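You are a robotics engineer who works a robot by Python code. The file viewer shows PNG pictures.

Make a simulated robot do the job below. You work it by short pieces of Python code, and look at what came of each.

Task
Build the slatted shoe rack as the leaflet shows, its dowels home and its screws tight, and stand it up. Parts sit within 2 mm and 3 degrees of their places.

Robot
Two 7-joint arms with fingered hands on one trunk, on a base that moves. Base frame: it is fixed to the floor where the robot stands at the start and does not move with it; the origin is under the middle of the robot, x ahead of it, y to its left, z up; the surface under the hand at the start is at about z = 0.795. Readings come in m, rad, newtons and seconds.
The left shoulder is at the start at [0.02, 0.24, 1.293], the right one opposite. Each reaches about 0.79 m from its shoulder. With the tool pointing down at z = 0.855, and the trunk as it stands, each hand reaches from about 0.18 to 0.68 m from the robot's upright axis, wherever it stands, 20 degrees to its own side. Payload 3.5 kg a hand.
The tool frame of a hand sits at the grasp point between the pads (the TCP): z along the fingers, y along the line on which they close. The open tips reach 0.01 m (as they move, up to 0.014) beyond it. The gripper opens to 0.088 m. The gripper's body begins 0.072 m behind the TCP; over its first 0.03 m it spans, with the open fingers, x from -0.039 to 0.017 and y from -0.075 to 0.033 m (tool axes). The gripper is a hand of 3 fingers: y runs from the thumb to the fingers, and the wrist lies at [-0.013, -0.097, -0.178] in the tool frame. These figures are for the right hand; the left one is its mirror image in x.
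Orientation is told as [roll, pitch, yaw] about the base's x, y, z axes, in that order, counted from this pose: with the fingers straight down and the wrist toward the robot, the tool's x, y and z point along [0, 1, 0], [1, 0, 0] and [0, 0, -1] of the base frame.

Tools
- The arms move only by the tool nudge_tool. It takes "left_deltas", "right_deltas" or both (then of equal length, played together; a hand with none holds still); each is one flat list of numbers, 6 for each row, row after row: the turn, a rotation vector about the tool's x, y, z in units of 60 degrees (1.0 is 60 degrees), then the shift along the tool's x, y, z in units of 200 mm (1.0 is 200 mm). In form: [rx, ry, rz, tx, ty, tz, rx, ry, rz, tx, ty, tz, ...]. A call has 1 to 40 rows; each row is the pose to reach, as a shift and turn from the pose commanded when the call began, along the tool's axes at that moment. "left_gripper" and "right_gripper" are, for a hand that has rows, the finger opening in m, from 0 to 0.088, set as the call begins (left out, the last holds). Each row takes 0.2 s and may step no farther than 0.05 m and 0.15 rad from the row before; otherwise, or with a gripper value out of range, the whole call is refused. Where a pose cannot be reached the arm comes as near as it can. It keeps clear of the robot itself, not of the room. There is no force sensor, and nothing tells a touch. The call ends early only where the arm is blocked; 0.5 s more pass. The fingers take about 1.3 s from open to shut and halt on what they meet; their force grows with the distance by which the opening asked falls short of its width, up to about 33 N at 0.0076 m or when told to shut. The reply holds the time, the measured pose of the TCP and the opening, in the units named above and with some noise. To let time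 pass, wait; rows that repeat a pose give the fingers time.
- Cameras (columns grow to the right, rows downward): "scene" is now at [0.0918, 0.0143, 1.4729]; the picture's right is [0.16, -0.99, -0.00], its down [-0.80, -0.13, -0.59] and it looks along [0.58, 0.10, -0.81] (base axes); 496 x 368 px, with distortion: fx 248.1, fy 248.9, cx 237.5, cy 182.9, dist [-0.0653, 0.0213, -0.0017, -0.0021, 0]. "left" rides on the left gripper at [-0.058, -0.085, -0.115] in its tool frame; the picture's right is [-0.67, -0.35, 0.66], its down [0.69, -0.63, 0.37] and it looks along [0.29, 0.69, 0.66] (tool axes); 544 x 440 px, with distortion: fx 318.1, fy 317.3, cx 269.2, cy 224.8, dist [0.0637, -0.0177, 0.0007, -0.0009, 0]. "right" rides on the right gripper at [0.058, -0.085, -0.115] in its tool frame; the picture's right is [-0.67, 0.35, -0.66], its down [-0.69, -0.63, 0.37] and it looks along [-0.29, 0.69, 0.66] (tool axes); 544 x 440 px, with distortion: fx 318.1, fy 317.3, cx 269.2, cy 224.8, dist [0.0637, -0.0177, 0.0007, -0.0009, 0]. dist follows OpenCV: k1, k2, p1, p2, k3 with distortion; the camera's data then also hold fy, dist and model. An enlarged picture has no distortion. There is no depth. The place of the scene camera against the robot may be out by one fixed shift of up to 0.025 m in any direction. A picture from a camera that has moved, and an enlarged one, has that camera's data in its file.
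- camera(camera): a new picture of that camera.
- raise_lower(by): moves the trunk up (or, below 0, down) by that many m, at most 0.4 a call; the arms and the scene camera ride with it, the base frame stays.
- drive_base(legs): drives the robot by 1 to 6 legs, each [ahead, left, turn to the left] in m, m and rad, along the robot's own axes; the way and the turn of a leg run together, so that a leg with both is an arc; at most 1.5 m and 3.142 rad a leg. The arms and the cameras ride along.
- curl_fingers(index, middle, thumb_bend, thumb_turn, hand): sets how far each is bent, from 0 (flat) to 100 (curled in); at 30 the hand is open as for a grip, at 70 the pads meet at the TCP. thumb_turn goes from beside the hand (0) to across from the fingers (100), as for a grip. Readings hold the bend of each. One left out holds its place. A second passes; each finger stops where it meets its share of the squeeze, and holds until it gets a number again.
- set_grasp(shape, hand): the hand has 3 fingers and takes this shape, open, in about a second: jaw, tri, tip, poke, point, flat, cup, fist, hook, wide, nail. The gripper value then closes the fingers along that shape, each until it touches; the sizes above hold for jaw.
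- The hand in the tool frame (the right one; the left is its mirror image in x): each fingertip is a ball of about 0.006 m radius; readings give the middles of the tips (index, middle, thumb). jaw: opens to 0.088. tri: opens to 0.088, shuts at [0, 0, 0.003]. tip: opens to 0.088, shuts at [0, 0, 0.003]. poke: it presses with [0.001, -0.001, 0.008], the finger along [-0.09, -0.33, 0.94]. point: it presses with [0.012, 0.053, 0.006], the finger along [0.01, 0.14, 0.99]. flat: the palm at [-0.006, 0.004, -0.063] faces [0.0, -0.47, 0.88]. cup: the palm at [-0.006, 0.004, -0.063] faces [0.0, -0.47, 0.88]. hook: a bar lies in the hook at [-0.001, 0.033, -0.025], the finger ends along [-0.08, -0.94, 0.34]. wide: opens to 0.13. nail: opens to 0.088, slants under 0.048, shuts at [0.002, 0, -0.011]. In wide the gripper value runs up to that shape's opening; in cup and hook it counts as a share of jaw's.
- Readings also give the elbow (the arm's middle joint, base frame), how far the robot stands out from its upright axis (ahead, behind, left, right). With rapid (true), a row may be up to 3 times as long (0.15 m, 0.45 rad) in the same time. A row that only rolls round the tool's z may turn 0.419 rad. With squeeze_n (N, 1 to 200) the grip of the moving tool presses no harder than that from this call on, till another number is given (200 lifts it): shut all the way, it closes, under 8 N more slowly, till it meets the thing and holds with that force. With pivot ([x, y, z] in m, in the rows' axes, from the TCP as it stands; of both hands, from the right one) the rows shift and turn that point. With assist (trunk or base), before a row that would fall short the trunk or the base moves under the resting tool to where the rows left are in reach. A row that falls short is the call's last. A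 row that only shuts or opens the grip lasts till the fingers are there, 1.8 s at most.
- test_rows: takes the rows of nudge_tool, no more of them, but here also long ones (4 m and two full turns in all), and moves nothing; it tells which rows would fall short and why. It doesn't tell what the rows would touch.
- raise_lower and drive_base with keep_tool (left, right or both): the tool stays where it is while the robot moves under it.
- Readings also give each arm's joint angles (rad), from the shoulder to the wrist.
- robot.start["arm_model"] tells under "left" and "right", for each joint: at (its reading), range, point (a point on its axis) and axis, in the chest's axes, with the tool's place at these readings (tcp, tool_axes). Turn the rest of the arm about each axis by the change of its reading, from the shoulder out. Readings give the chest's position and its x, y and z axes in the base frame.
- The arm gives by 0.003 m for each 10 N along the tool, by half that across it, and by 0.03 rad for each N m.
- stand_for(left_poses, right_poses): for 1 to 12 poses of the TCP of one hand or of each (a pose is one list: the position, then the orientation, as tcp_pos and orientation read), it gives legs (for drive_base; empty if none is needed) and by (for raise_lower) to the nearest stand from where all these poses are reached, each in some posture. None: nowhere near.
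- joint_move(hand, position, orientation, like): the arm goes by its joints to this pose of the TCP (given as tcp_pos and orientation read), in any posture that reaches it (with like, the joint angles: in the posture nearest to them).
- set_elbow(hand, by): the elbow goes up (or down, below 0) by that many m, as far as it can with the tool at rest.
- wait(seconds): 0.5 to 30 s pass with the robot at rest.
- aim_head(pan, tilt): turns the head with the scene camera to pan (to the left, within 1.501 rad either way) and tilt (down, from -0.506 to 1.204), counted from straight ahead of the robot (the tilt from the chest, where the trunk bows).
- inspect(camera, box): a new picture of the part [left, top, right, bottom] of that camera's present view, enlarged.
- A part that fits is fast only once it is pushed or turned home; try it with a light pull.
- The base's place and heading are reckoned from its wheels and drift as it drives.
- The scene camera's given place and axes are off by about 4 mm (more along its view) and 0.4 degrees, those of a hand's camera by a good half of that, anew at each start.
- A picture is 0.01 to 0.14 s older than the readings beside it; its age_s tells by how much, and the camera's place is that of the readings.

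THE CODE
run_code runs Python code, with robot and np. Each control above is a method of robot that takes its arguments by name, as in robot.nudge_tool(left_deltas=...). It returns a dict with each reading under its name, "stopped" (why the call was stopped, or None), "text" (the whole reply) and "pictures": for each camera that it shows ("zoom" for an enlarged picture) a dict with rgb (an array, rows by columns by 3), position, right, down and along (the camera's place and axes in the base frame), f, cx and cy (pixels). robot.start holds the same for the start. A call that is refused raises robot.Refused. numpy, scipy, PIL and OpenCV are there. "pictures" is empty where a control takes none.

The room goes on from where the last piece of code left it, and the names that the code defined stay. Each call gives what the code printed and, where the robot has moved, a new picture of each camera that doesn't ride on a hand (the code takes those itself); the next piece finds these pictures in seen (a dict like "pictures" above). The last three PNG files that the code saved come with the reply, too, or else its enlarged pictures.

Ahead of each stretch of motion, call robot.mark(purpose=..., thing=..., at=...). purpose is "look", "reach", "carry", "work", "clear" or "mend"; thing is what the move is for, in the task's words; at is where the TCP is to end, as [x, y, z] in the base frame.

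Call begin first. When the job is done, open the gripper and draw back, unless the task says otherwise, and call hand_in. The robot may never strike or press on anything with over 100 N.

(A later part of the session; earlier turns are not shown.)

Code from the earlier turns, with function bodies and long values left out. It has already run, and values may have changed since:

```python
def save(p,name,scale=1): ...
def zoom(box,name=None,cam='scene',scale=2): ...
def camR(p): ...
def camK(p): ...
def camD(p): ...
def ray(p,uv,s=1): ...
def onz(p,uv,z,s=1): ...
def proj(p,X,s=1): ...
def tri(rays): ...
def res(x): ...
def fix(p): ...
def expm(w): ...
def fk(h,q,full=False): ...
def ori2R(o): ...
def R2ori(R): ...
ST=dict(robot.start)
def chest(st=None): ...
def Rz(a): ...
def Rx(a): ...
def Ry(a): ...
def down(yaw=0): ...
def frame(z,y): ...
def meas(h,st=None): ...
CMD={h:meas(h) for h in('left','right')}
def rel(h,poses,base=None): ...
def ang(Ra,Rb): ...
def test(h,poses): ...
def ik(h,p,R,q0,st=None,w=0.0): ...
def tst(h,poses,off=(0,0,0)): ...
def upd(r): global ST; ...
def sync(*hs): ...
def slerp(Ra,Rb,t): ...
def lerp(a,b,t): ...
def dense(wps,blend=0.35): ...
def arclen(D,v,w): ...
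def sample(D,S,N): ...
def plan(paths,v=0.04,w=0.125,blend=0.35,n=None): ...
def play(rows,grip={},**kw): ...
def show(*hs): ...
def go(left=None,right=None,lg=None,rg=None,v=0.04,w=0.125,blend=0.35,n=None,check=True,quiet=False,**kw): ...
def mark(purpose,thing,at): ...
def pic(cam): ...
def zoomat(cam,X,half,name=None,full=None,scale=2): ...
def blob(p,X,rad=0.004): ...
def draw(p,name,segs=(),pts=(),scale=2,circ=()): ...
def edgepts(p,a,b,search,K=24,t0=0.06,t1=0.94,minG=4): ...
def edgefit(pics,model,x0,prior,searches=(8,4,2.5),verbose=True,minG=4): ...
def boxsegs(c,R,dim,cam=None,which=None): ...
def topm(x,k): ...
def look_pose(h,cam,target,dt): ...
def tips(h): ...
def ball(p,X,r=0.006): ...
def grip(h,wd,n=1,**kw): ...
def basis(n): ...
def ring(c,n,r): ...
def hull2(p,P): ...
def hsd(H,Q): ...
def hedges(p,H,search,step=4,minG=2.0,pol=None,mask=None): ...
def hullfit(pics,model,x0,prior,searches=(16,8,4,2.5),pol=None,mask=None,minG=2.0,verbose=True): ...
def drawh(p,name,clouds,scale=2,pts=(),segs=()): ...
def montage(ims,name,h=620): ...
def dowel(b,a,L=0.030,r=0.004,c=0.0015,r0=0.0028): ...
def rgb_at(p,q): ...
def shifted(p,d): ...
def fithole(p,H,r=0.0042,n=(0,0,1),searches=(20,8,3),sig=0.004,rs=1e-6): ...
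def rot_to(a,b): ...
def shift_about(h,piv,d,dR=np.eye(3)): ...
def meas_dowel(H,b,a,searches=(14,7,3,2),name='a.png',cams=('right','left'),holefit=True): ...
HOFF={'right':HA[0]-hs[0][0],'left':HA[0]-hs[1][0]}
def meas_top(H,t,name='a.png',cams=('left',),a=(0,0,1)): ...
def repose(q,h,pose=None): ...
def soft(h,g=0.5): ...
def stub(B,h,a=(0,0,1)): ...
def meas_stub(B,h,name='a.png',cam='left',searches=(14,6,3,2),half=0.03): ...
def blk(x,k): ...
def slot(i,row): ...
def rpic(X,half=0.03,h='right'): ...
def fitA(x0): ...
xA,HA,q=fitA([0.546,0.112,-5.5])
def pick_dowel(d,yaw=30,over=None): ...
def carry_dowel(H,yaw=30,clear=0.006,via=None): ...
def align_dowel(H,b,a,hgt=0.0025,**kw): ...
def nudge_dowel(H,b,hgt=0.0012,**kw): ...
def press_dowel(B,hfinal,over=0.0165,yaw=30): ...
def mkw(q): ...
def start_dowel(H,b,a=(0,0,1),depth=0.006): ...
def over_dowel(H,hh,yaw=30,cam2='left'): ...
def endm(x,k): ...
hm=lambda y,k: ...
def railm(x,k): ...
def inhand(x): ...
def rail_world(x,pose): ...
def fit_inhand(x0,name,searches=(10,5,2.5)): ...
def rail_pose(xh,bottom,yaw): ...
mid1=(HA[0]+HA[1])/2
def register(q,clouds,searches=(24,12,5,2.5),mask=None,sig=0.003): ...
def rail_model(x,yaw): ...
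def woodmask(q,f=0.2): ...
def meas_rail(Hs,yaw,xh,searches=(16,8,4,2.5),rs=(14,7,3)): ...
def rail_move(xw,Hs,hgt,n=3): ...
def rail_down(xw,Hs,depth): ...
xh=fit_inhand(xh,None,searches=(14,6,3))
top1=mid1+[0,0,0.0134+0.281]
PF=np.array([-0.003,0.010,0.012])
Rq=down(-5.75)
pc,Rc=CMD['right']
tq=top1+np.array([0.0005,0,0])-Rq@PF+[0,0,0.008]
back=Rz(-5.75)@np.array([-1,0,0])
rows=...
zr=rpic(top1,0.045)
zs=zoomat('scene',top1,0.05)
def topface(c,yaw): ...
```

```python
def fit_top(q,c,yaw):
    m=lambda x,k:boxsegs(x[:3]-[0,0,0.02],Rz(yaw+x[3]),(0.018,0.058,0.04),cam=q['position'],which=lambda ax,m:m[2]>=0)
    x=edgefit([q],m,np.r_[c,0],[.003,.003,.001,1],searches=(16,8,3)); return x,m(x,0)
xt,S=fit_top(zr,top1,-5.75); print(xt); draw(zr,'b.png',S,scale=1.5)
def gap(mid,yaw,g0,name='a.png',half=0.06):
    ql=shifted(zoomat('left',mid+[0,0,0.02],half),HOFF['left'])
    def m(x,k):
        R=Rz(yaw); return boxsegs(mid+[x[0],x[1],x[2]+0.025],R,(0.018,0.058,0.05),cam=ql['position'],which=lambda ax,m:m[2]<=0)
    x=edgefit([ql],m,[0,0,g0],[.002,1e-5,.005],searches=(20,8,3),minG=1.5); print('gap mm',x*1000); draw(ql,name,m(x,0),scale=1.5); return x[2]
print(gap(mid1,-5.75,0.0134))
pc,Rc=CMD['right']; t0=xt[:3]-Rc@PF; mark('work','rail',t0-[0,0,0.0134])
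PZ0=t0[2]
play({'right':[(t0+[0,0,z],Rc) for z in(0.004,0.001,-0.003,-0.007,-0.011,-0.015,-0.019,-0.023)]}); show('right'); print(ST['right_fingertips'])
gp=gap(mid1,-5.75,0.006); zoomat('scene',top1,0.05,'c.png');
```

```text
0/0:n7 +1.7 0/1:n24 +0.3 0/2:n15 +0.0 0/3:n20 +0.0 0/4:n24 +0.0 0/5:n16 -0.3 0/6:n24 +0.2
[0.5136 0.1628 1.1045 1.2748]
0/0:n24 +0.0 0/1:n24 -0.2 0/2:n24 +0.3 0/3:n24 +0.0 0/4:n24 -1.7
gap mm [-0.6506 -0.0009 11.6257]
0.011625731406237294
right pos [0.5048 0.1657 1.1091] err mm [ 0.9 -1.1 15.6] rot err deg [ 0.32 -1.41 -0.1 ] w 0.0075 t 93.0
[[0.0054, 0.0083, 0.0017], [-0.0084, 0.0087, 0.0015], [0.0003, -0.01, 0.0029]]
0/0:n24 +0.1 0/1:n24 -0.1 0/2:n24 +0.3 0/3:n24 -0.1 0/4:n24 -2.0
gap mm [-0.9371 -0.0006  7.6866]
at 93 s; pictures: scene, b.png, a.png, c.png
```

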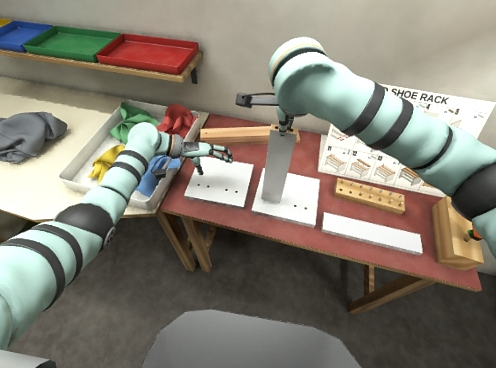

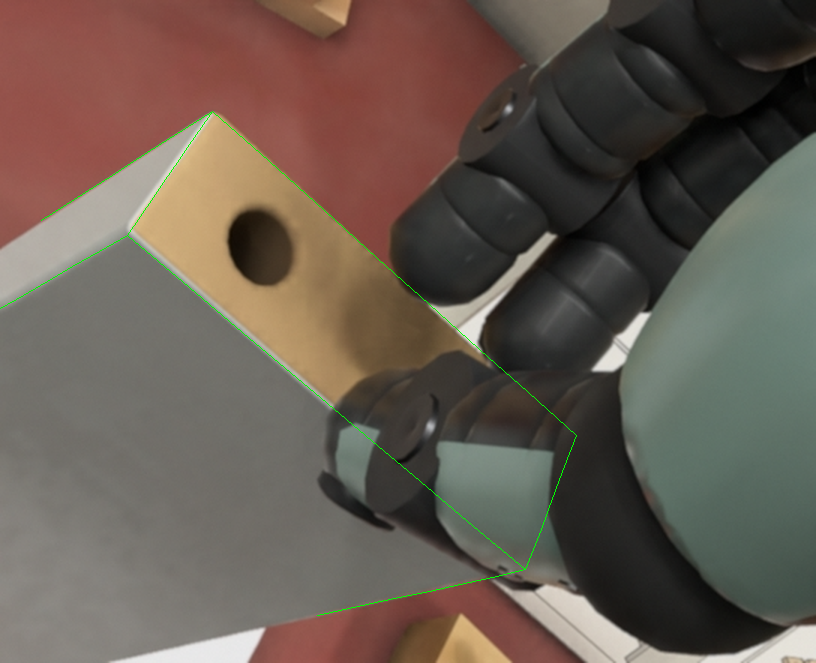

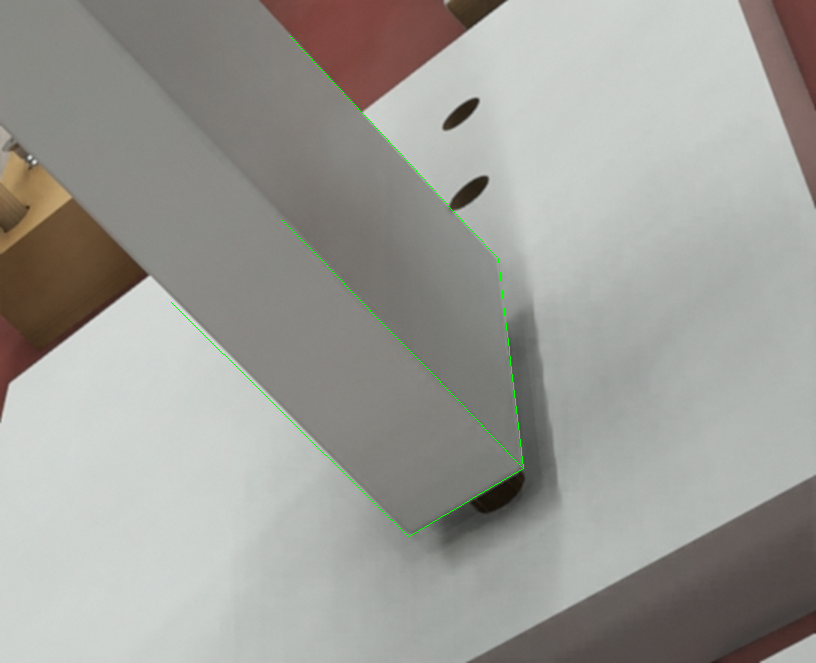

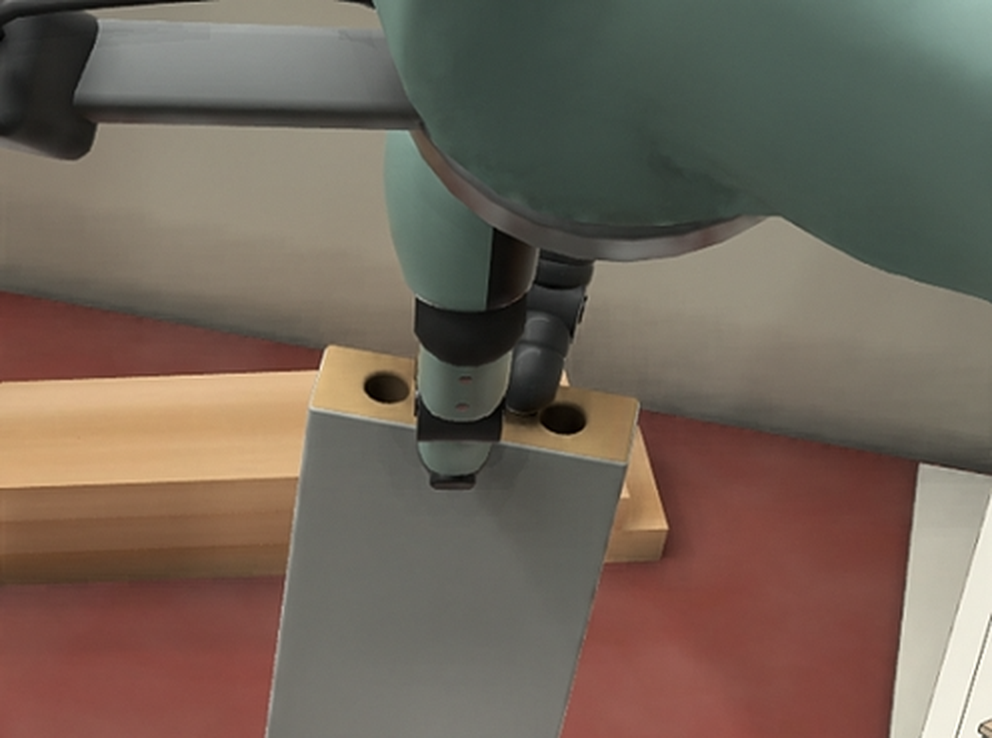

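```python
def gap(mid,yaw,g0,name='a.png',half=0.06,refs=None):
    ql=shifted(zoomat('left',mid+[0,0,0.015],half),HOFF['left'])
    if refs is not None:
        mk=lambda k,u,n: rgb_at(ql,u-2*n).mean()<0.55*rgb_at(ql,u+3*n).mean()
        ql,d=register(ql,[ring(H,[0,0,1],0.00405) for H in refs],mask=mk,searches=(14,6,2.5))
    def m(x,k):
        R=Rz(yaw); return boxsegs(mid+[x[0],x[1],x[2]+0.025],R,(0.018,0.058,0.05),cam=ql['position'],which=lambda ax,m:m[2]<=0)
    x=edgefit([ql],m,[0,0,g0],[.002,1e-5,.005],searches=(20,8,3),minG=1.5,verbose=False); print('gap mm',np.round(x*1000,2)); draw(ql,name,m(x,0),scale=1.5); return x[2]
gp=gap(mid1,-5.75,0.008,refs=HA[2:])
pc,Rc=CMD['right']
play({'right':[(pc+[0,0,z],Rc) for z in(-0.004,-0.008,-0.012)]}); show('right'); print(ST['right_fingertips'])
gp=gap(mid1,-5.75,gp-0.004,refs=HA[2:]); zoomat('scene',top1,0.05,'c.png');
```

```text
inliers [[(24, 24), (24, 24)]]
  camera shift mm [0.97 0.3  1.1 ]
gap mm [ 0.1  -0.    8.59]
STOPPED: stopped in row 3 (right hand): the arm was blocked; the commanded pose is now the measured one
clock: 94.2
left_tcp_pos: [0.5528, 0.338, 0.8985]
left_orientation: [0.0, -0.459, -1.247]
left_grip_width: 0.0878
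left_shape: jaw
left_bend: [30.0, 30.0, 30.0, 97.0]
left_fingertips: [[-0.0046, 0.0487, 0.0027], [0.0094, 0.0499, 0.0034], [0.0005, -0.0495, 0.0007]]
left_joint angles: [0.651, 0.332, -0.035, 0.812, 1.902, -1.489, -1.127]
left_elbow: [0.2283, 0.4814, 1.0812]
right_tcp_pos: [0.5109, 0.1671, 1.1067]
right_orientation: [0.01, -0.043, -0.104]
right_grip_width: 0.0058
right_shape: jaw
right_bend: [57.0, 67.0, 67.0, 100.0]
right_fingertips: [[0.0049, 0.0185, 0.0059], [-0.0084, 0.0091, 0.003], [0.0003, -0.01, 0.0029]]
right_joint angles: [1.196, 0.398, -0.939, 1.686, 1.292, -2.152, 2.065]
right_elbow: [0.3219, -0.1034, 1.2051]
right joints allow a turn about the tool's z of: [0.524, -2.618]
trunk travel left (down, up): [-0.367, 0.088]
robot x, y, heading: [0.0004, 0.1664, 0.005]
stands out: [0.586, 0.23, 0.379, 0.332]
chest position: [-0.0177, 0.166, 1.2921]
chest axes: [[0.9997, 0.0029, -0.0259], [-0.003, 1.0, -0.0005], [0.0259, 0.0005, 0.9997]]
head pan, tilt: [0.161, 0.918]
stopped in row 3 (right hand): the arm was blocked; the commanded pose is now the measured one
right pos [0.5109 0.1671 1.1067] err mm [0. 0. 0.] rot err deg [0. 0. 0.] w 0.0058 t 94.2
[[0.0049, 0.0185, 0.0059], [-0.0084, 0.0091, 0.003], [0.0003, -0.01, 0.0029]]
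  inliers [[(22, 23), (24, 24)]]
  camera shift mm [-0.21 -0.16  0.02]
gap mm [ 0.02 -0.    5.12]
at 94 s; pictures: scene, a.png, c.png
```

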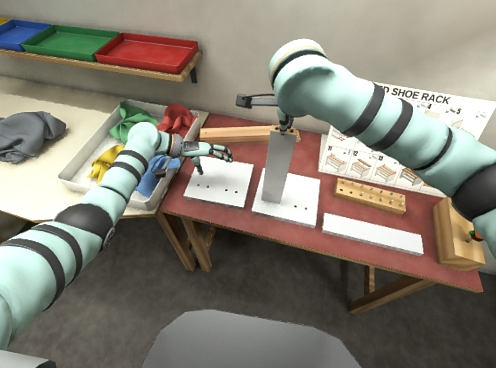

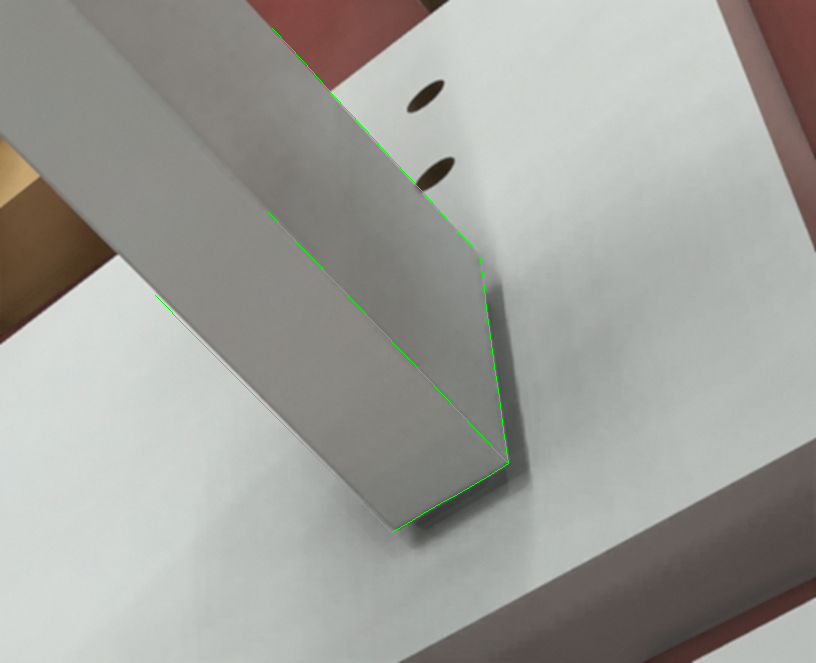

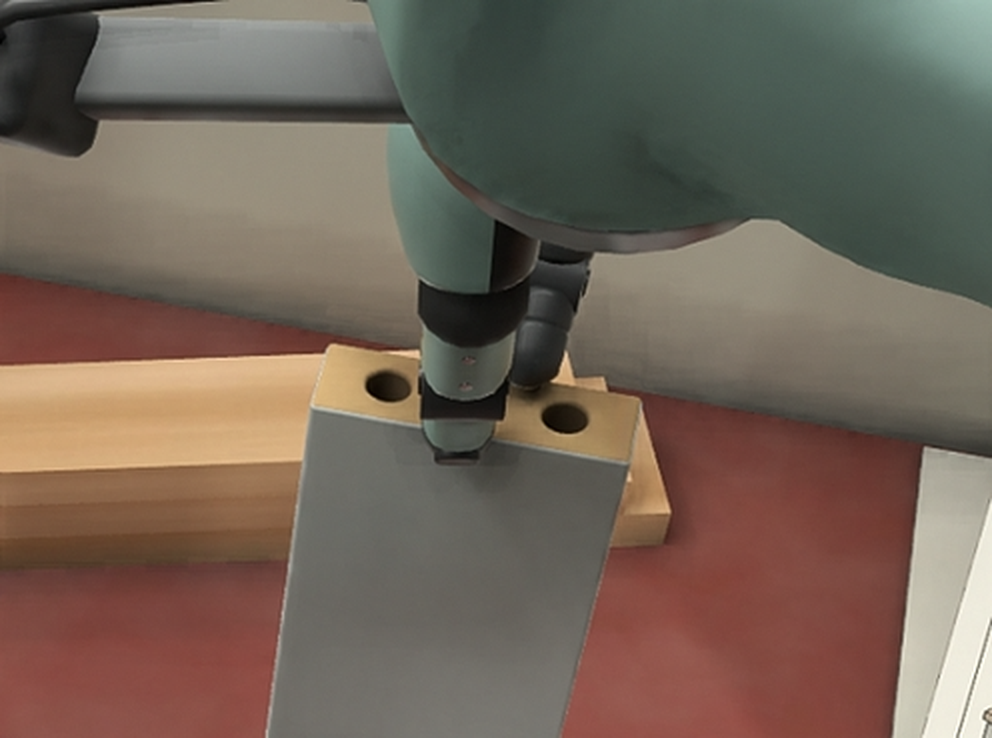

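```python
pc,Rc=CMD['right']; mark('mend','rail',[0.502,0.1668,1.114])
t1=t0+np.array([-0.002,0.0002,-0.0083])
go(right=[(pc+[0,0,0.012],Rq),(t1+[0,0,0.008],Rq)],v=0.008); soft('right',0.7); print(ST['right_fingertips'])
zr=rpic(top1,0.045); xt,S=fit_top(zr,xt[:3]-[0,0,0.008],-5.75); print(xt); draw(zr,'b.png',S,pts=[CMD['right'][0]+CMD['right'][1]@PF],scale=1.5)
def rail_state(mid,yaw,g0,name='c.png'):
    q=zoomat('scene',mid+[0,0,0.15],0.19)
    mA=lambda x,k:boxsegs(np.r_[xA[0]+x[0],xA[1]+x[1],0.8115-0.009],Rz(xA[2]+x[2]),(0.172,0.192,0.018),which=lambda ax,m:m[2]>0)
    y=edgefit([q],mA,[0,0,0],[.003,.003,1],searches=(6,3),verbose=False); q=shifted(q,-np.r_[y[:2],0])
    def m(x,k):
        R=Rx(x[1])@Ry(x[2])@Rz(yaw); return boxsegs(mid+[0,x[3],x[0]]+R@np.array([0,0,0.1405]),R,(0.018,0.058,0.281),cam=q['position'])
    x=edgefit([q],m,[g0,0,0,0],[.003,1,1,.001],searches=(8,4,2),verbose=False,minG=1.5); print('panel moved',np.round(y*[1e3,1e3,1],2),'rail gap,tilt x,tilt y,dy',np.round(x*[1e3,1,1,1e3],2))
    if name: draw(q,name,m(x,0))
    return x
rail_state(mid1,-5.75,0.005);
```

```text
right pos [0.4986 0.1654 1.1158] err mm [-3.3 -1.6 -0.4] rot err deg [-0.12  0.53 -0.21] w 0.0061 t 95.7
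[[0.0048, 0.0107, 0.0027], [-0.0091, 0.0085, 0.0025], [0.0003, -0.01, 0.0029]]
0/0:n6 +0.5 0/1:n24 +0.0 0/2:n16 -0.1 0/3:n16 +0.3 0/4:n9 -0.1 0/5:n17 -0.1 0/6:n24 +0.1
[0.5136 0.1623 1.1006 1.7114]
panel moved [-0.02  0.07  0.04] rail gap,tilt x,tilt y,dy [-0.44  0.11  1.36  0.67]
at 96 s; pictures: scene, b.png, c.png
```

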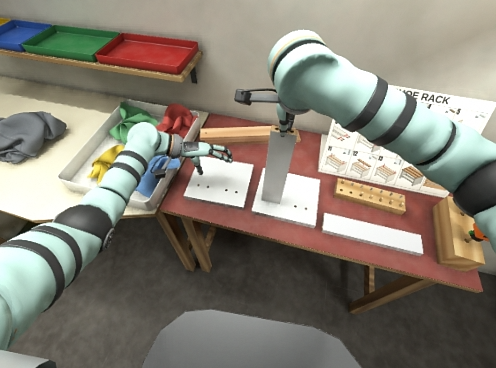

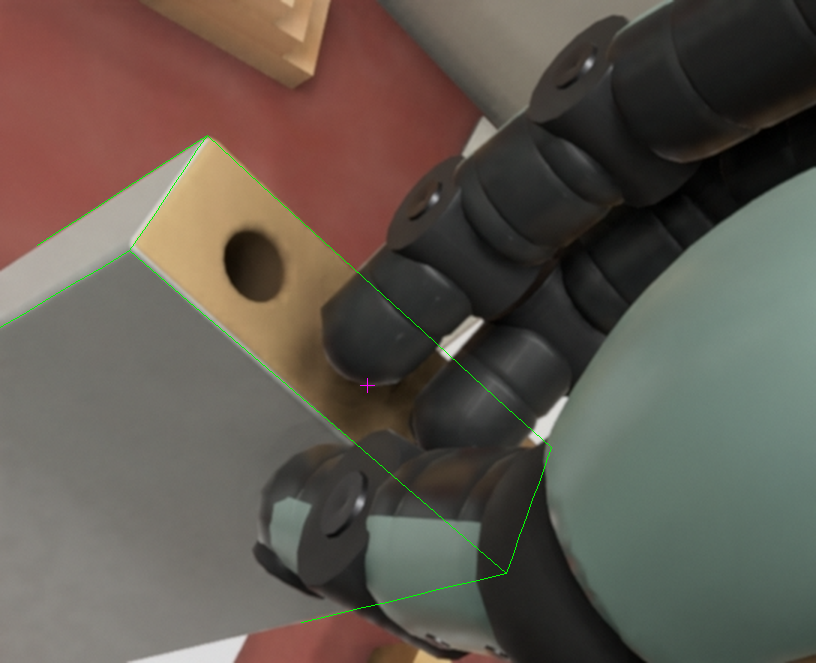

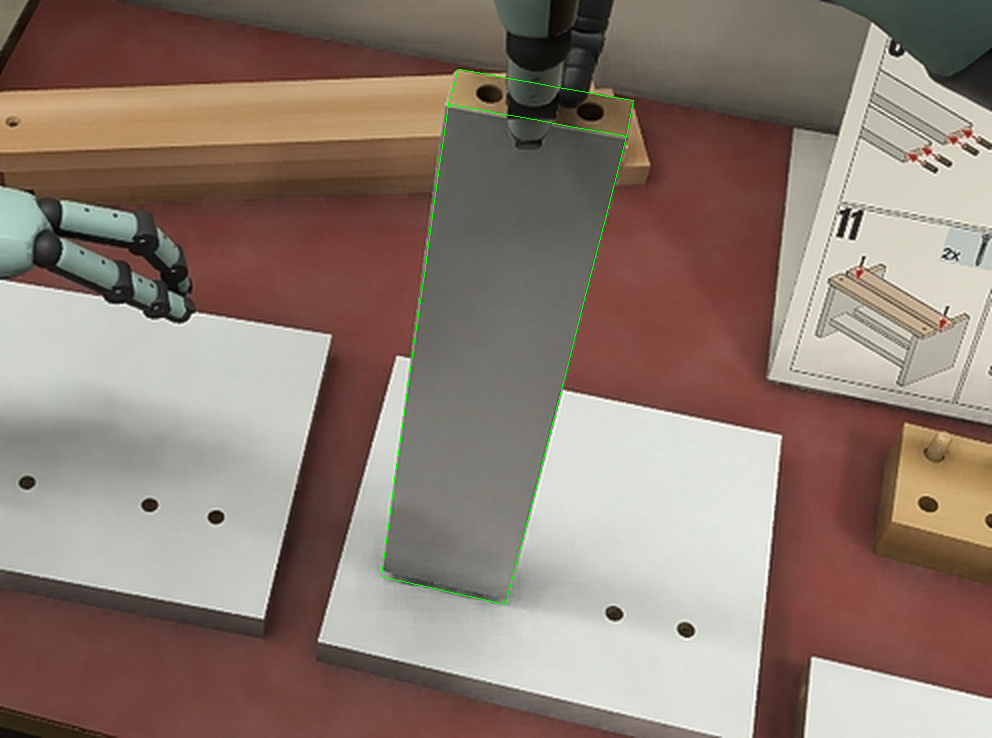

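```python
ey=Rz(-5.75)@np.array([0,1.,0]); t1=np.r_[xt[:2],1.0976]-Rq@PF+[-0.0015,0,0]
mark('work','rail',t1-[0,0,0.005])
play({'right':[(t1+[0,0,z],Rq) for z in(0.003,-0.002,-0.007,-0.012,-0.016)]+[(t1+[0,0,-0.016]+ey*s,Rq) for s in(0.002,0.004)]}); show('right'); print(ST['right_fingertips'])
rail_state(mid1,-5.75,0.005,None); gp=gap(mid1,-5.75,0.005,refs=HA[2:])
play({'right':[(t1+[0,0,-0.0165]+ey*s,Rq) for s in(0.0,-0.004)]}); show('right'); print(ST['right_fingertips'])
rail_state(mid1,-5.75,0.005); gp=gap(mid1,-5.75,gp,refs=HA[2:])
```

```text
right pos [0.5047 0.1679 1.1058] err mm [ 1.9 -2.4 12.2] rot err deg [ 0.36 -1.01  0.14] w 0.0064 t 97.6
[[0.004, 0.007, 0.0019], [-0.0092, 0.008, 0.002], [0.0009, -0.0095, 0.0021]]
panel moved [-0.11  0.22  0.06] rail gap,tilt x,tilt y,dy [-0.43 -0.08  1.1   0.66]
  inliers [[(24, 24), (24, 24)]]
  camera shift mm [2.13 1.14 1.08]
gap mm [ 0.38 -0.    4.78]
right pos [0.5014 0.166  1.107 ] err mm [-0.6  3.7 13.9] rot err deg [ 0.57 -1.21  0.26] w 0.0061 t 98.4
[[0.0054, 0.0098, 0.0044], [-0.0099, 0.0115, 0.0039], [0.0009, -0.0095, 0.0021]]
panel moved [0.03 0.19 0.08] rail gap,tilt x,tilt y,dy [-0.5   0.37  1.08  0.69]
  inliers [[(24, 24), (24, 24)]]
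  camera shift mm [0.87 0.54 0.23]
gap mm [ 0.14 -0.    5.05]
at 98 s; pictures: scene, c.png, a.png
```

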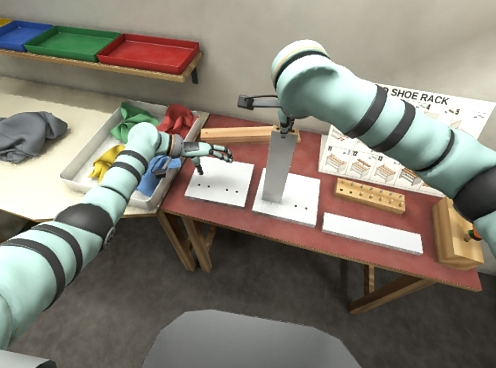

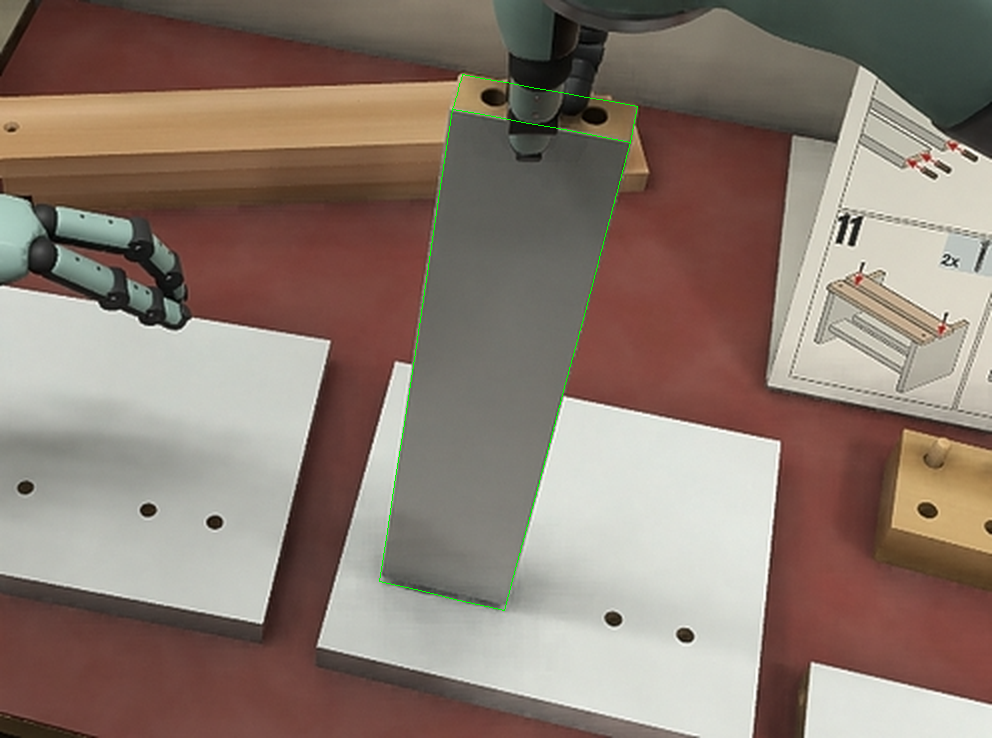

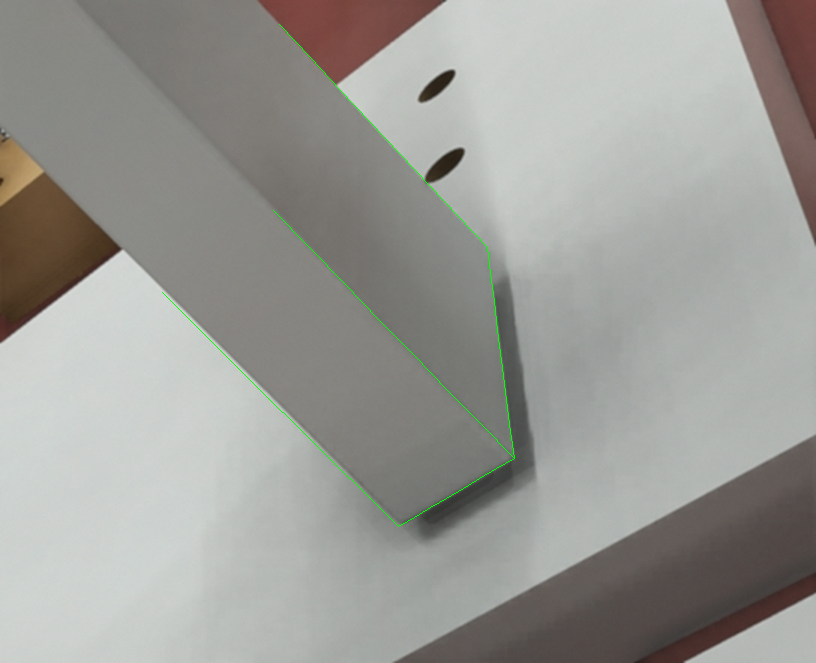

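```python
BALL={'right':np.array([-0.002,0.0105,0.006]),'left':np.array([0.002,0.0105,0.006])}
def press_pose(h,P,yaw,tilt=20,turn=22):
    s=1 if h=='right' else -1; R=Rz(yaw)@Rx(s*tilt)@down(s*turn)
    return np.array(P)+[0,0,0.006]-R@BALL[h],R
topc=np.r_[xt[:2],1.0976]
PP={h:press_pose(h,topc+ey*s*0.016,-5.75) for h,s in(('right',-1),('left',1))}
def test2(paths):
    return robot.test_rows(**{h+'_deltas':rel(h,p) for h,p in paths.items()})['text']
print(test2({'right':[(CMD['right'][0]+[0,0,0.04],Rq),(PP['right'][0]+[0,-0.02,0.03],PP['right'][1]),PP['right'],(PP['right'][0]-[0,0,0.02],PP['right'][1])],
             'left':[CMD['left'],(PP['left'][0]+[0,0.06,0.03],PP['left'][1]),PP['left'],(PP['left'][0]-[0,0,0.02],PP['left'][1])]}))
```

```text
every row is in reach
left fingertips at the last pose, as now bent (base frame): [[0.547, 0.156, 1.095], [0.555, 0.167, 1.09], [0.462, 0.204, 1.081]]
right fingertips at the last pose, as now bent (base frame): [[0.508, 0.152, 1.085], [0.514, 0.14, 1.081], [0.491, 0.143, 1.082]]
at 98 s; pictures: scene
```

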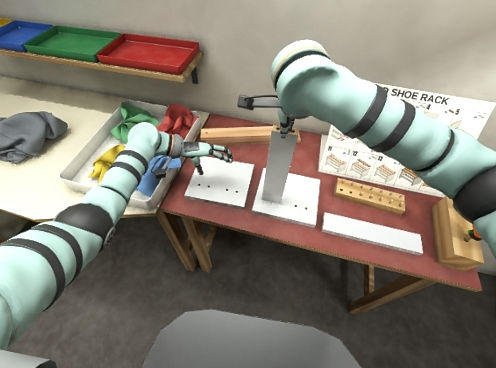

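```python
sync('left'); mark('reach','rail',PP['left'][0])
go(right=[(CMD['right'][0]+[0,0,0.03],Rq),(PP['right'][0]+[0,-0.025,0.035],PP['right'][1])],left=[(np.array([0.53,0.33,1.02]),slerp(CMD['left'][1],PP['left'][1],0.5)),(PP['left'][0]+[0,0.06,0.04],PP['left'][1])])
upd(robot.set_grasp(shape='tip',hand='right')); upd(robot.set_grasp(shape='tip',hand='left')); soft('right'); soft('left')
go(right=[(PP['right'][0]+[0,-0.002,0.012],PP['right'][1])],left=[(PP['left'][0]+[0,0.02,0.025],PP['left'][1]),(PP['left'][0]+[0,0.002,0.012],PP['left'][1])],rg=0.008,lg=0.008,n=7,squeeze_n=33)
soft('right'); soft('left'); print(ST['left_fingertips'],ST['right_fingertips'])
ims=[]
for h in('right','left'):
    q=rpic(topc,0.045,h); x_,S=fit_top(q,topc,-5.75); print(h,x_); ims.append(draw(q,None,S,pts=[CMD[h][0]+CMD[h][1]@BALL[h]],scale=1.5)); globals()['xt_'+h]=x_
montage(ims,'a.png',h=660); zs=zoomat('scene',topc,0.06,'b.png')
```

```text
left pos [0.5089 0.2392 1.1458] err mm [ 3.7 -4.1 -2.7] rot err deg [ 0.01  0.35 -0.01] w 0.0878 t 101.3
right pos [0.5016 0.1182 1.1407] err mm [ 0.4 -0.2 -2.8] rot err deg [-0.24  0.14  0.18] w 0.0067 t 101.3
left pos [0.5052 0.1845 1.1186] err mm [ 0.  -0.8 -1.9] rot err deg [ 0.21 -0.14 -0.01] w 0.0095 t 105.3
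right pos [0.5002 0.1407 1.1193] err mm [-1.  -0.7 -1.2] rot err deg [0.27 0.22 0.13] w 0.009 t 105.3
[[-0.0019, 0.0026, 0.0002], [0.0078, -0.0032, -0.0397], [-0.0022, -0.0073, 0.0005]] [[0.0021, 0.0042, 0.002], [-0.0075, -0.0035, -0.0413], [0.001, -0.007, 0.0012]]
0/0:n14 -0.3 0/2:n23 +0.9 0/3:n12 -1.6 0/5:n23 -0.2 0/6:n11 +1.6
right [ 0.5169  0.1619  1.0938 -1.1792]
0/0:n5 -0.1 0/1:n10 -2.3 0/2:n21 -0.1 0/3:n15 +0.0 0/4:n8 -0.0 0/6:n10 +0.1
left [0.5156 0.1639 1.0981 0.3814]
at 105 s; pictures: scene, a.png, b.png
```

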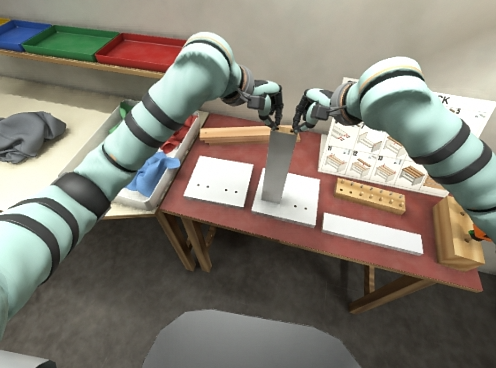

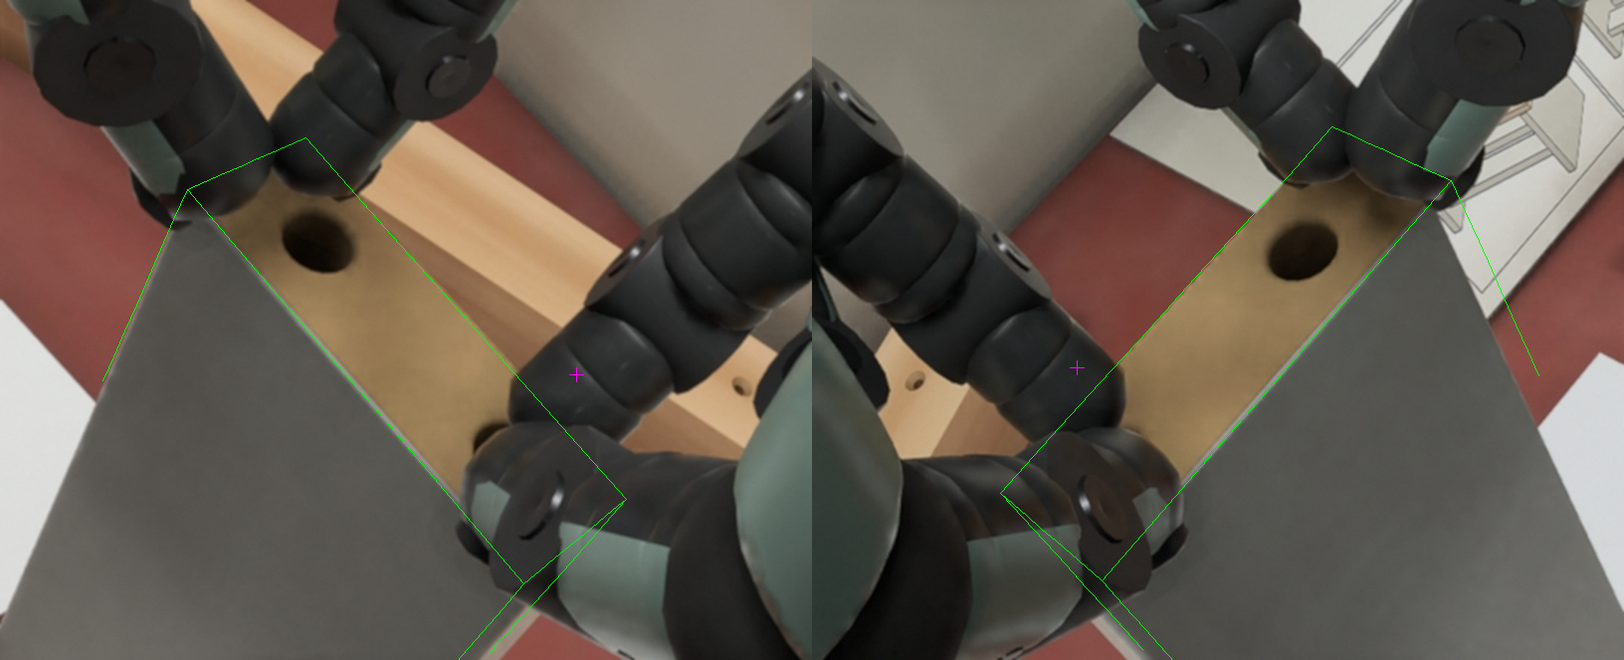

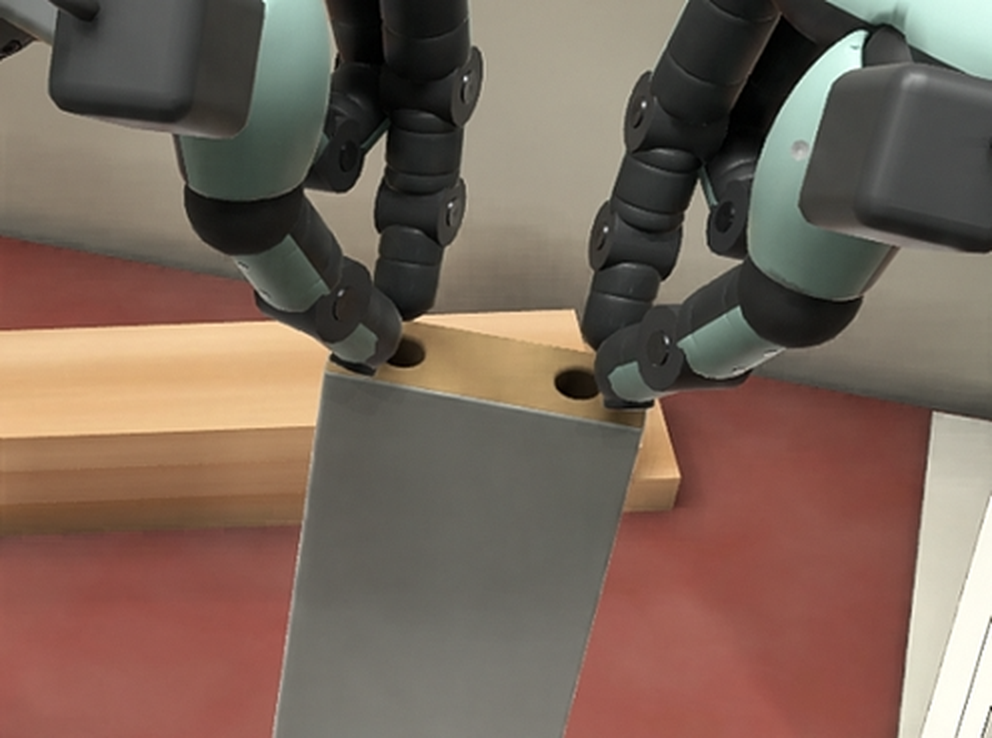

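```python
qr=rpic(topc,0.045,'right'); ql=rpic(topc,0.045,'left'); zs=zoomat('scene',topc,0.06)
mkh=lambda q:(lambda k,u,n: rgb_at(q,u-3*n).mean()<0.6*rgb_at(q,u+4*n).mean())
hl=onz(qr,(319,243),1.0976,1.5); hr=onz(ql,(1303-812,251),1.0976,1.5); print('left hole in right frame',hl,'right hole in left frame',hr)
sl=onz(zs,(403,352),1.0976,2); sr=onz(zs,(577,384),1.0976,2); print('scene',sl,sr,np.linalg.norm(sl-sr))
# tips of the other hand, triangulated with the scene camera after registering on the holes
qr2=shifted(qr,sl-hl); ql2=shifted(ql,sr-hr)
for nm,rs in dict(l_idx=[ray(qr2,(322,148),1.5),ray(zs,(406,290),2)],l_th=[ray(qr2,(212,158),1.5),ray(zs,(365,332),2)],r_idx=[ray(ql2,(1308-812,135),1.5),ray(zs,(613,318),2)],r_th=[ray(ql2,(1408-812,143),1.5),ray(zs,(632,368),2)]).items():
    X,e=tri(rs); h='left' if nm[0]=='l' else 'right'; off=(sr-hr) if h=='left' else (sl-hl)
    print(nm,X,np.round(e,4),'from hole',np.round((X-(sl if h=='left' else sr))*1000,1),'tool',CMD[h][1].T@(X-off-CMD[h][0]))
```

```text
left hole in right frame [0.5156 0.1767 1.0976] right hole in left frame [0.515  0.1504 1.0976]
scene [0.5158 0.1788 1.0976] [0.5124 0.147  1.0976] 0.03207593686675751
l_idx [0.5078 0.1803 1.1185] [0.0002 0.0002] from hole [-8.1  1.5 20.9] tool [0.0018 0.005  0.0012]
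l_th [0.4996 0.1866 1.1153] [0. 0.] from hole [-16.3   7.7  17.7] tool [ 0.0042 -0.0055  0.0023]
r_idx [0.5043 0.1446 1.1198] [0.0006 0.0006] from hole [-8.1 -2.3 22.2] tool [0.0002 0.0036 0.0007]
r_th [0.4957 0.1404 1.1168] [0.0003 0.0003] from hole [-16.7  -6.6  19.2] tool [-0.0021 -0.006   0.0018]
at 105 s; pictures: 438_zoom.png, 440_zoom.png, 442_zoom.png
```

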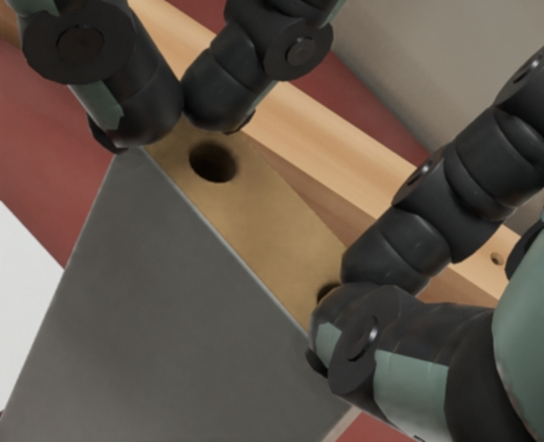

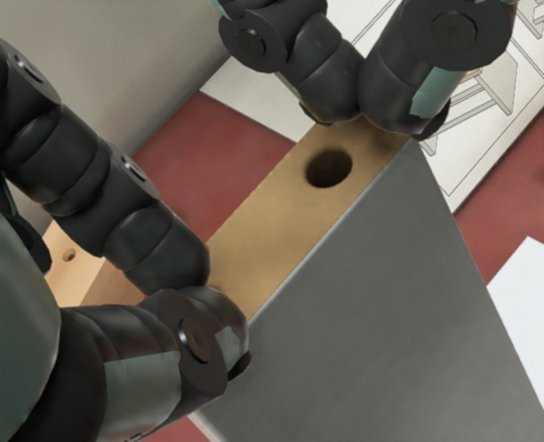

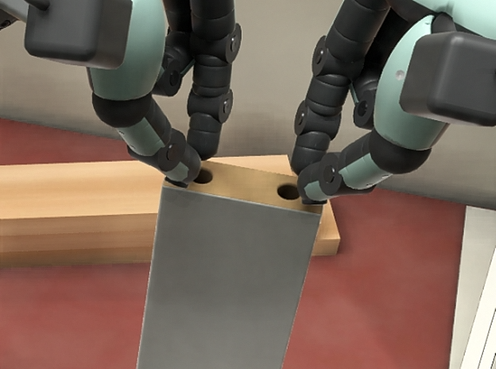

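```python
BALL={'right':np.array([-0.002,0.016,0.005]),'left':np.array([0.002,0.016,0.005])}
HH={'right':hl+sr-sl,'left':hr+sl-sr}
PP={h:press_pose(h,HH[h],-5.75) for h in HH}
go(right=[(PP['right'][0]+[0,0,0.005],PP['right'][1])],left=[(PP['left'][0]+[0,0,0.005],PP['left'][1])],rg=0.02,lg=0.02,n=4)
qr=rpic(topc,0.045,'right'); ql=rpic(topc,0.045,'left'); zs=zoomat('scene',topc,0.06)
montage([draw(q,None,pts=[HH[h],CMD[h][0]+CMD[h][1]@BALL[h]],scale=1.5) for q,h in((qr,'right'),(ql,'left'))],'a.png',h=660); draw(zs,'b.png',pts=[sl,sr,sl+[0,0,0.011],sr+[0,0,0.011]]);
```

```text
left pos [0.5044 0.189  1.1124] err mm [ 0.9 -0.4  0.5] rot err deg [ 0.21 -0.14 -0.01] w 0.0201 t 106.5
right pos [0.4973 0.1398 1.1117] err mm [ 1.2 -1.  -0.2] rot err deg [0.27 0.22 0.13] w 0.0199 t 106.5
at 106 s; pictures: scene, a.png, b.png
```

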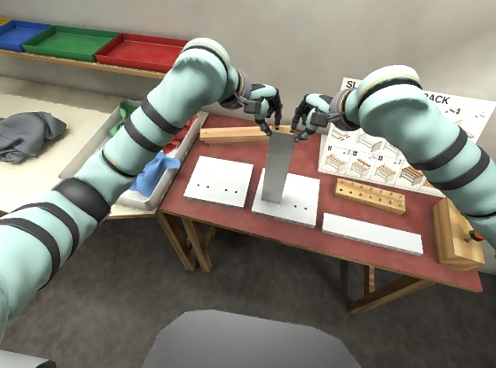

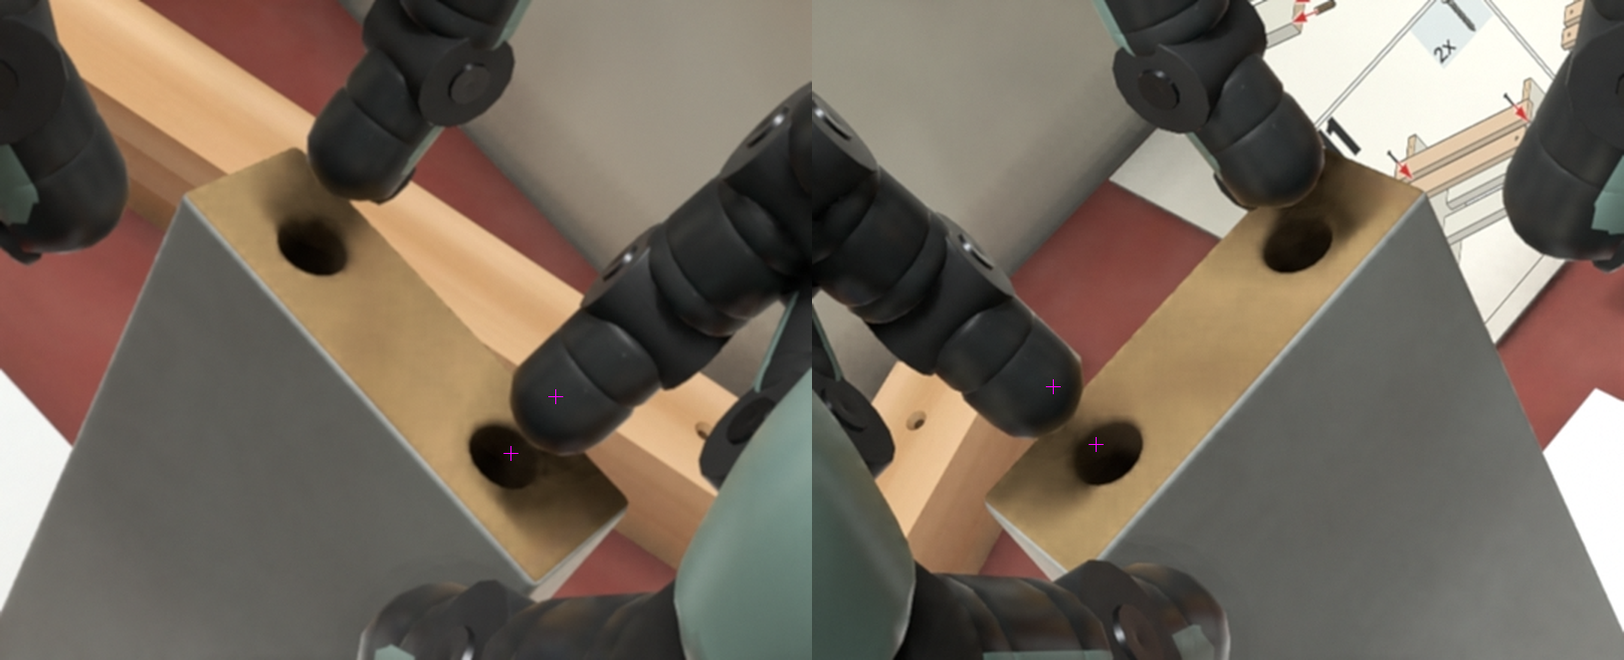

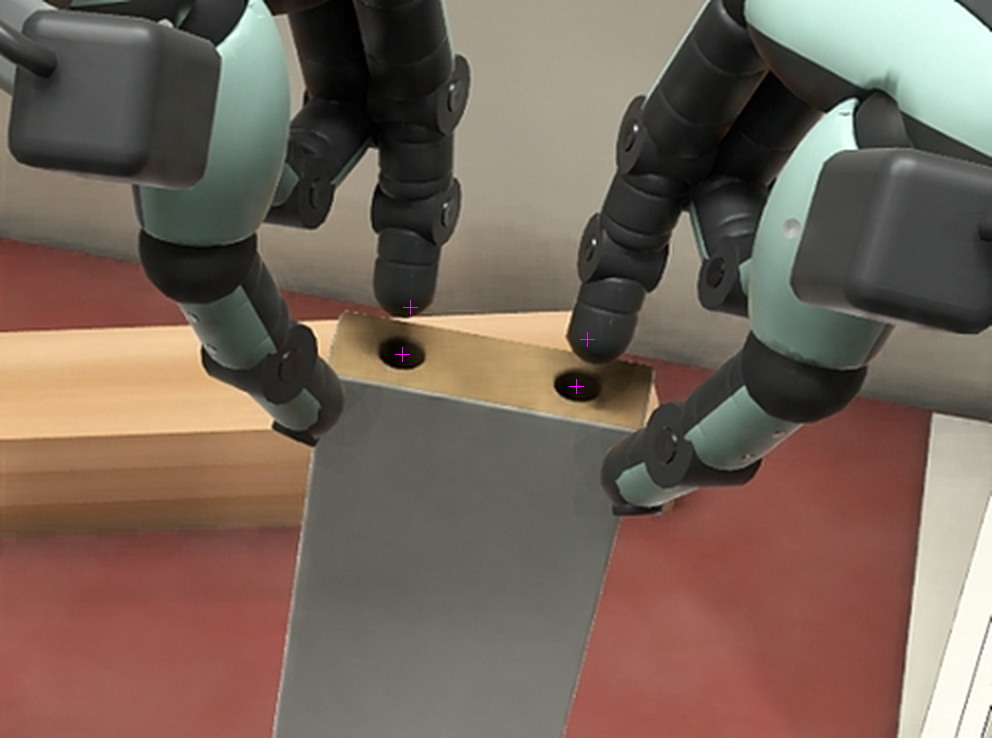

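```python
hl=onz(qr,(313,248),1.0976,1.5); hr=onz(ql,(1297-812,245),1.0976,1.5); sl=onz(zs,(402,353),1.0976,2); sr=onz(zs,(577,386),1.0976,2)
Xl,e1=tri([ray(shifted(qr,sl-hl),(362,150),1.5),ray(zs,(405,287),2)]); Xr,e2=tri([ray(shifted(ql,sr-hr),(1270-812,155),1.5),ray(zs,(601,331),2)])
print((Xl-sl)*1000,(Xr-sr)*1000,e1,e2)
TOUCH={'left':CMD['left'][0]-(Xl-sl)+[0,0,0.0045],'right':CMD['right'][0]-(Xr-sr)+[0,0,0.0045]}
def give(h,F):
    R=CMD[h][1]; return R@np.diag([0.15e-3,0.15e-3,0.3e-3])@R.T@np.array([0,0,-F])
def top_z(c,yaw,name='b.png'):
    """height of the rail's top front edge, with the camera registered on the rail's foot and panel A"""
    q=zoomat('scene',np.r_[c[:2],0.96],0.19)
    mA=lambda x,k:boxsegs(np.r_[xA[0]+x[0],xA[1]+x[1],0.8115-0.009],Rz(xA[2]+x[2]),(0.172,0.192,0.018),which=lambda ax,m:m[2]>0)
    y=edgefit([q],mA,[0,0,0],[.003,.003,1],searches=(6,3),verbose=False)
    Rv=rot_to(np.r_[xA[:2]+y[:2],0.8115]-q['position'],np.r_[xA[:2],0.8115]-q['position'])
    z=zoomat('scene',c,0.05)
    for k in('right','down','along'): z[k]=Rv@z[k]
    R=Rz(yaw); m=lambda x,k:[(np.r_[c[:2],x[0]]+R@np.array([-0.009,-0.012,0]),np.r_[c[:2],x[0]]+R@np.array([-0.009,0.012,0])),(np.r_[c[:2],x[0]]+R@np.array([0.009,-0.008,0]),np.r_[c[:2],x[0]]+R@np.array([0.009,0.008,0]))]
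    x=edgefit([z],m,[c[2]],[.004],searches=(9,4,2),verbose=False); print('top z',round(x[0],4)); draw(z,name,m(x,0)); return x[0]
tc=(sl+sr)/2; z0=top_z(tc,-5.75)
def press2(steps):
    play({h:[(TOUCH[h]+[0,0,-d]+give(h,F),CMD[h][1]) for d,F in steps] for h in('left','right')}); show('left','right')
    for h in('left','right'):
        p,R=meas(h); e=CMD[h][1].T@(CMD[h][0]-p); print(h,'force about',np.round(CMD[h][1]@(e/np.array([0.15e-3,0.15e-3,0.3e-3])),0),ST[h+'_fingertips'][0])
mark('work','rail',TOUCH['right']-[0,0,0.005])
press2([(-0.003,0),(0,0),(0.001,12),(0.002,24),(0.003,34),(0.004,40)])
z1=top_z(tc-[0,0,0.001],-5.75)
```

```text
[ 2.3562  1.372  13.6818] [-0.8505 -1.8188 13.8768] [0.0002515164410914339, 0.0002515164410915677] [0.00010656348706814346, 0.00010656348706831637]
top z 1.0974
left pos [0.4989 0.1868 1.1011] err mm [-2.1  0.7 13.7] rot err deg [-0.73 -1.53  0.3 ] w 0.0206 t 107.9
right pos [0.4952 0.1423 1.1013] err mm [-2.  -2.2 14.1] rot err deg [ 0.68 -1.57 -0.16] w 0.0212 t 107.9
left force about [ 15.  10. -51.] [0.0006, 0.0155, 0.0039]
right force about [ 12.  -1. -50.] [0.0001, 0.0164, 0.0021]
top z 1.0944
at 108 s; pictures: scene, b.png
```

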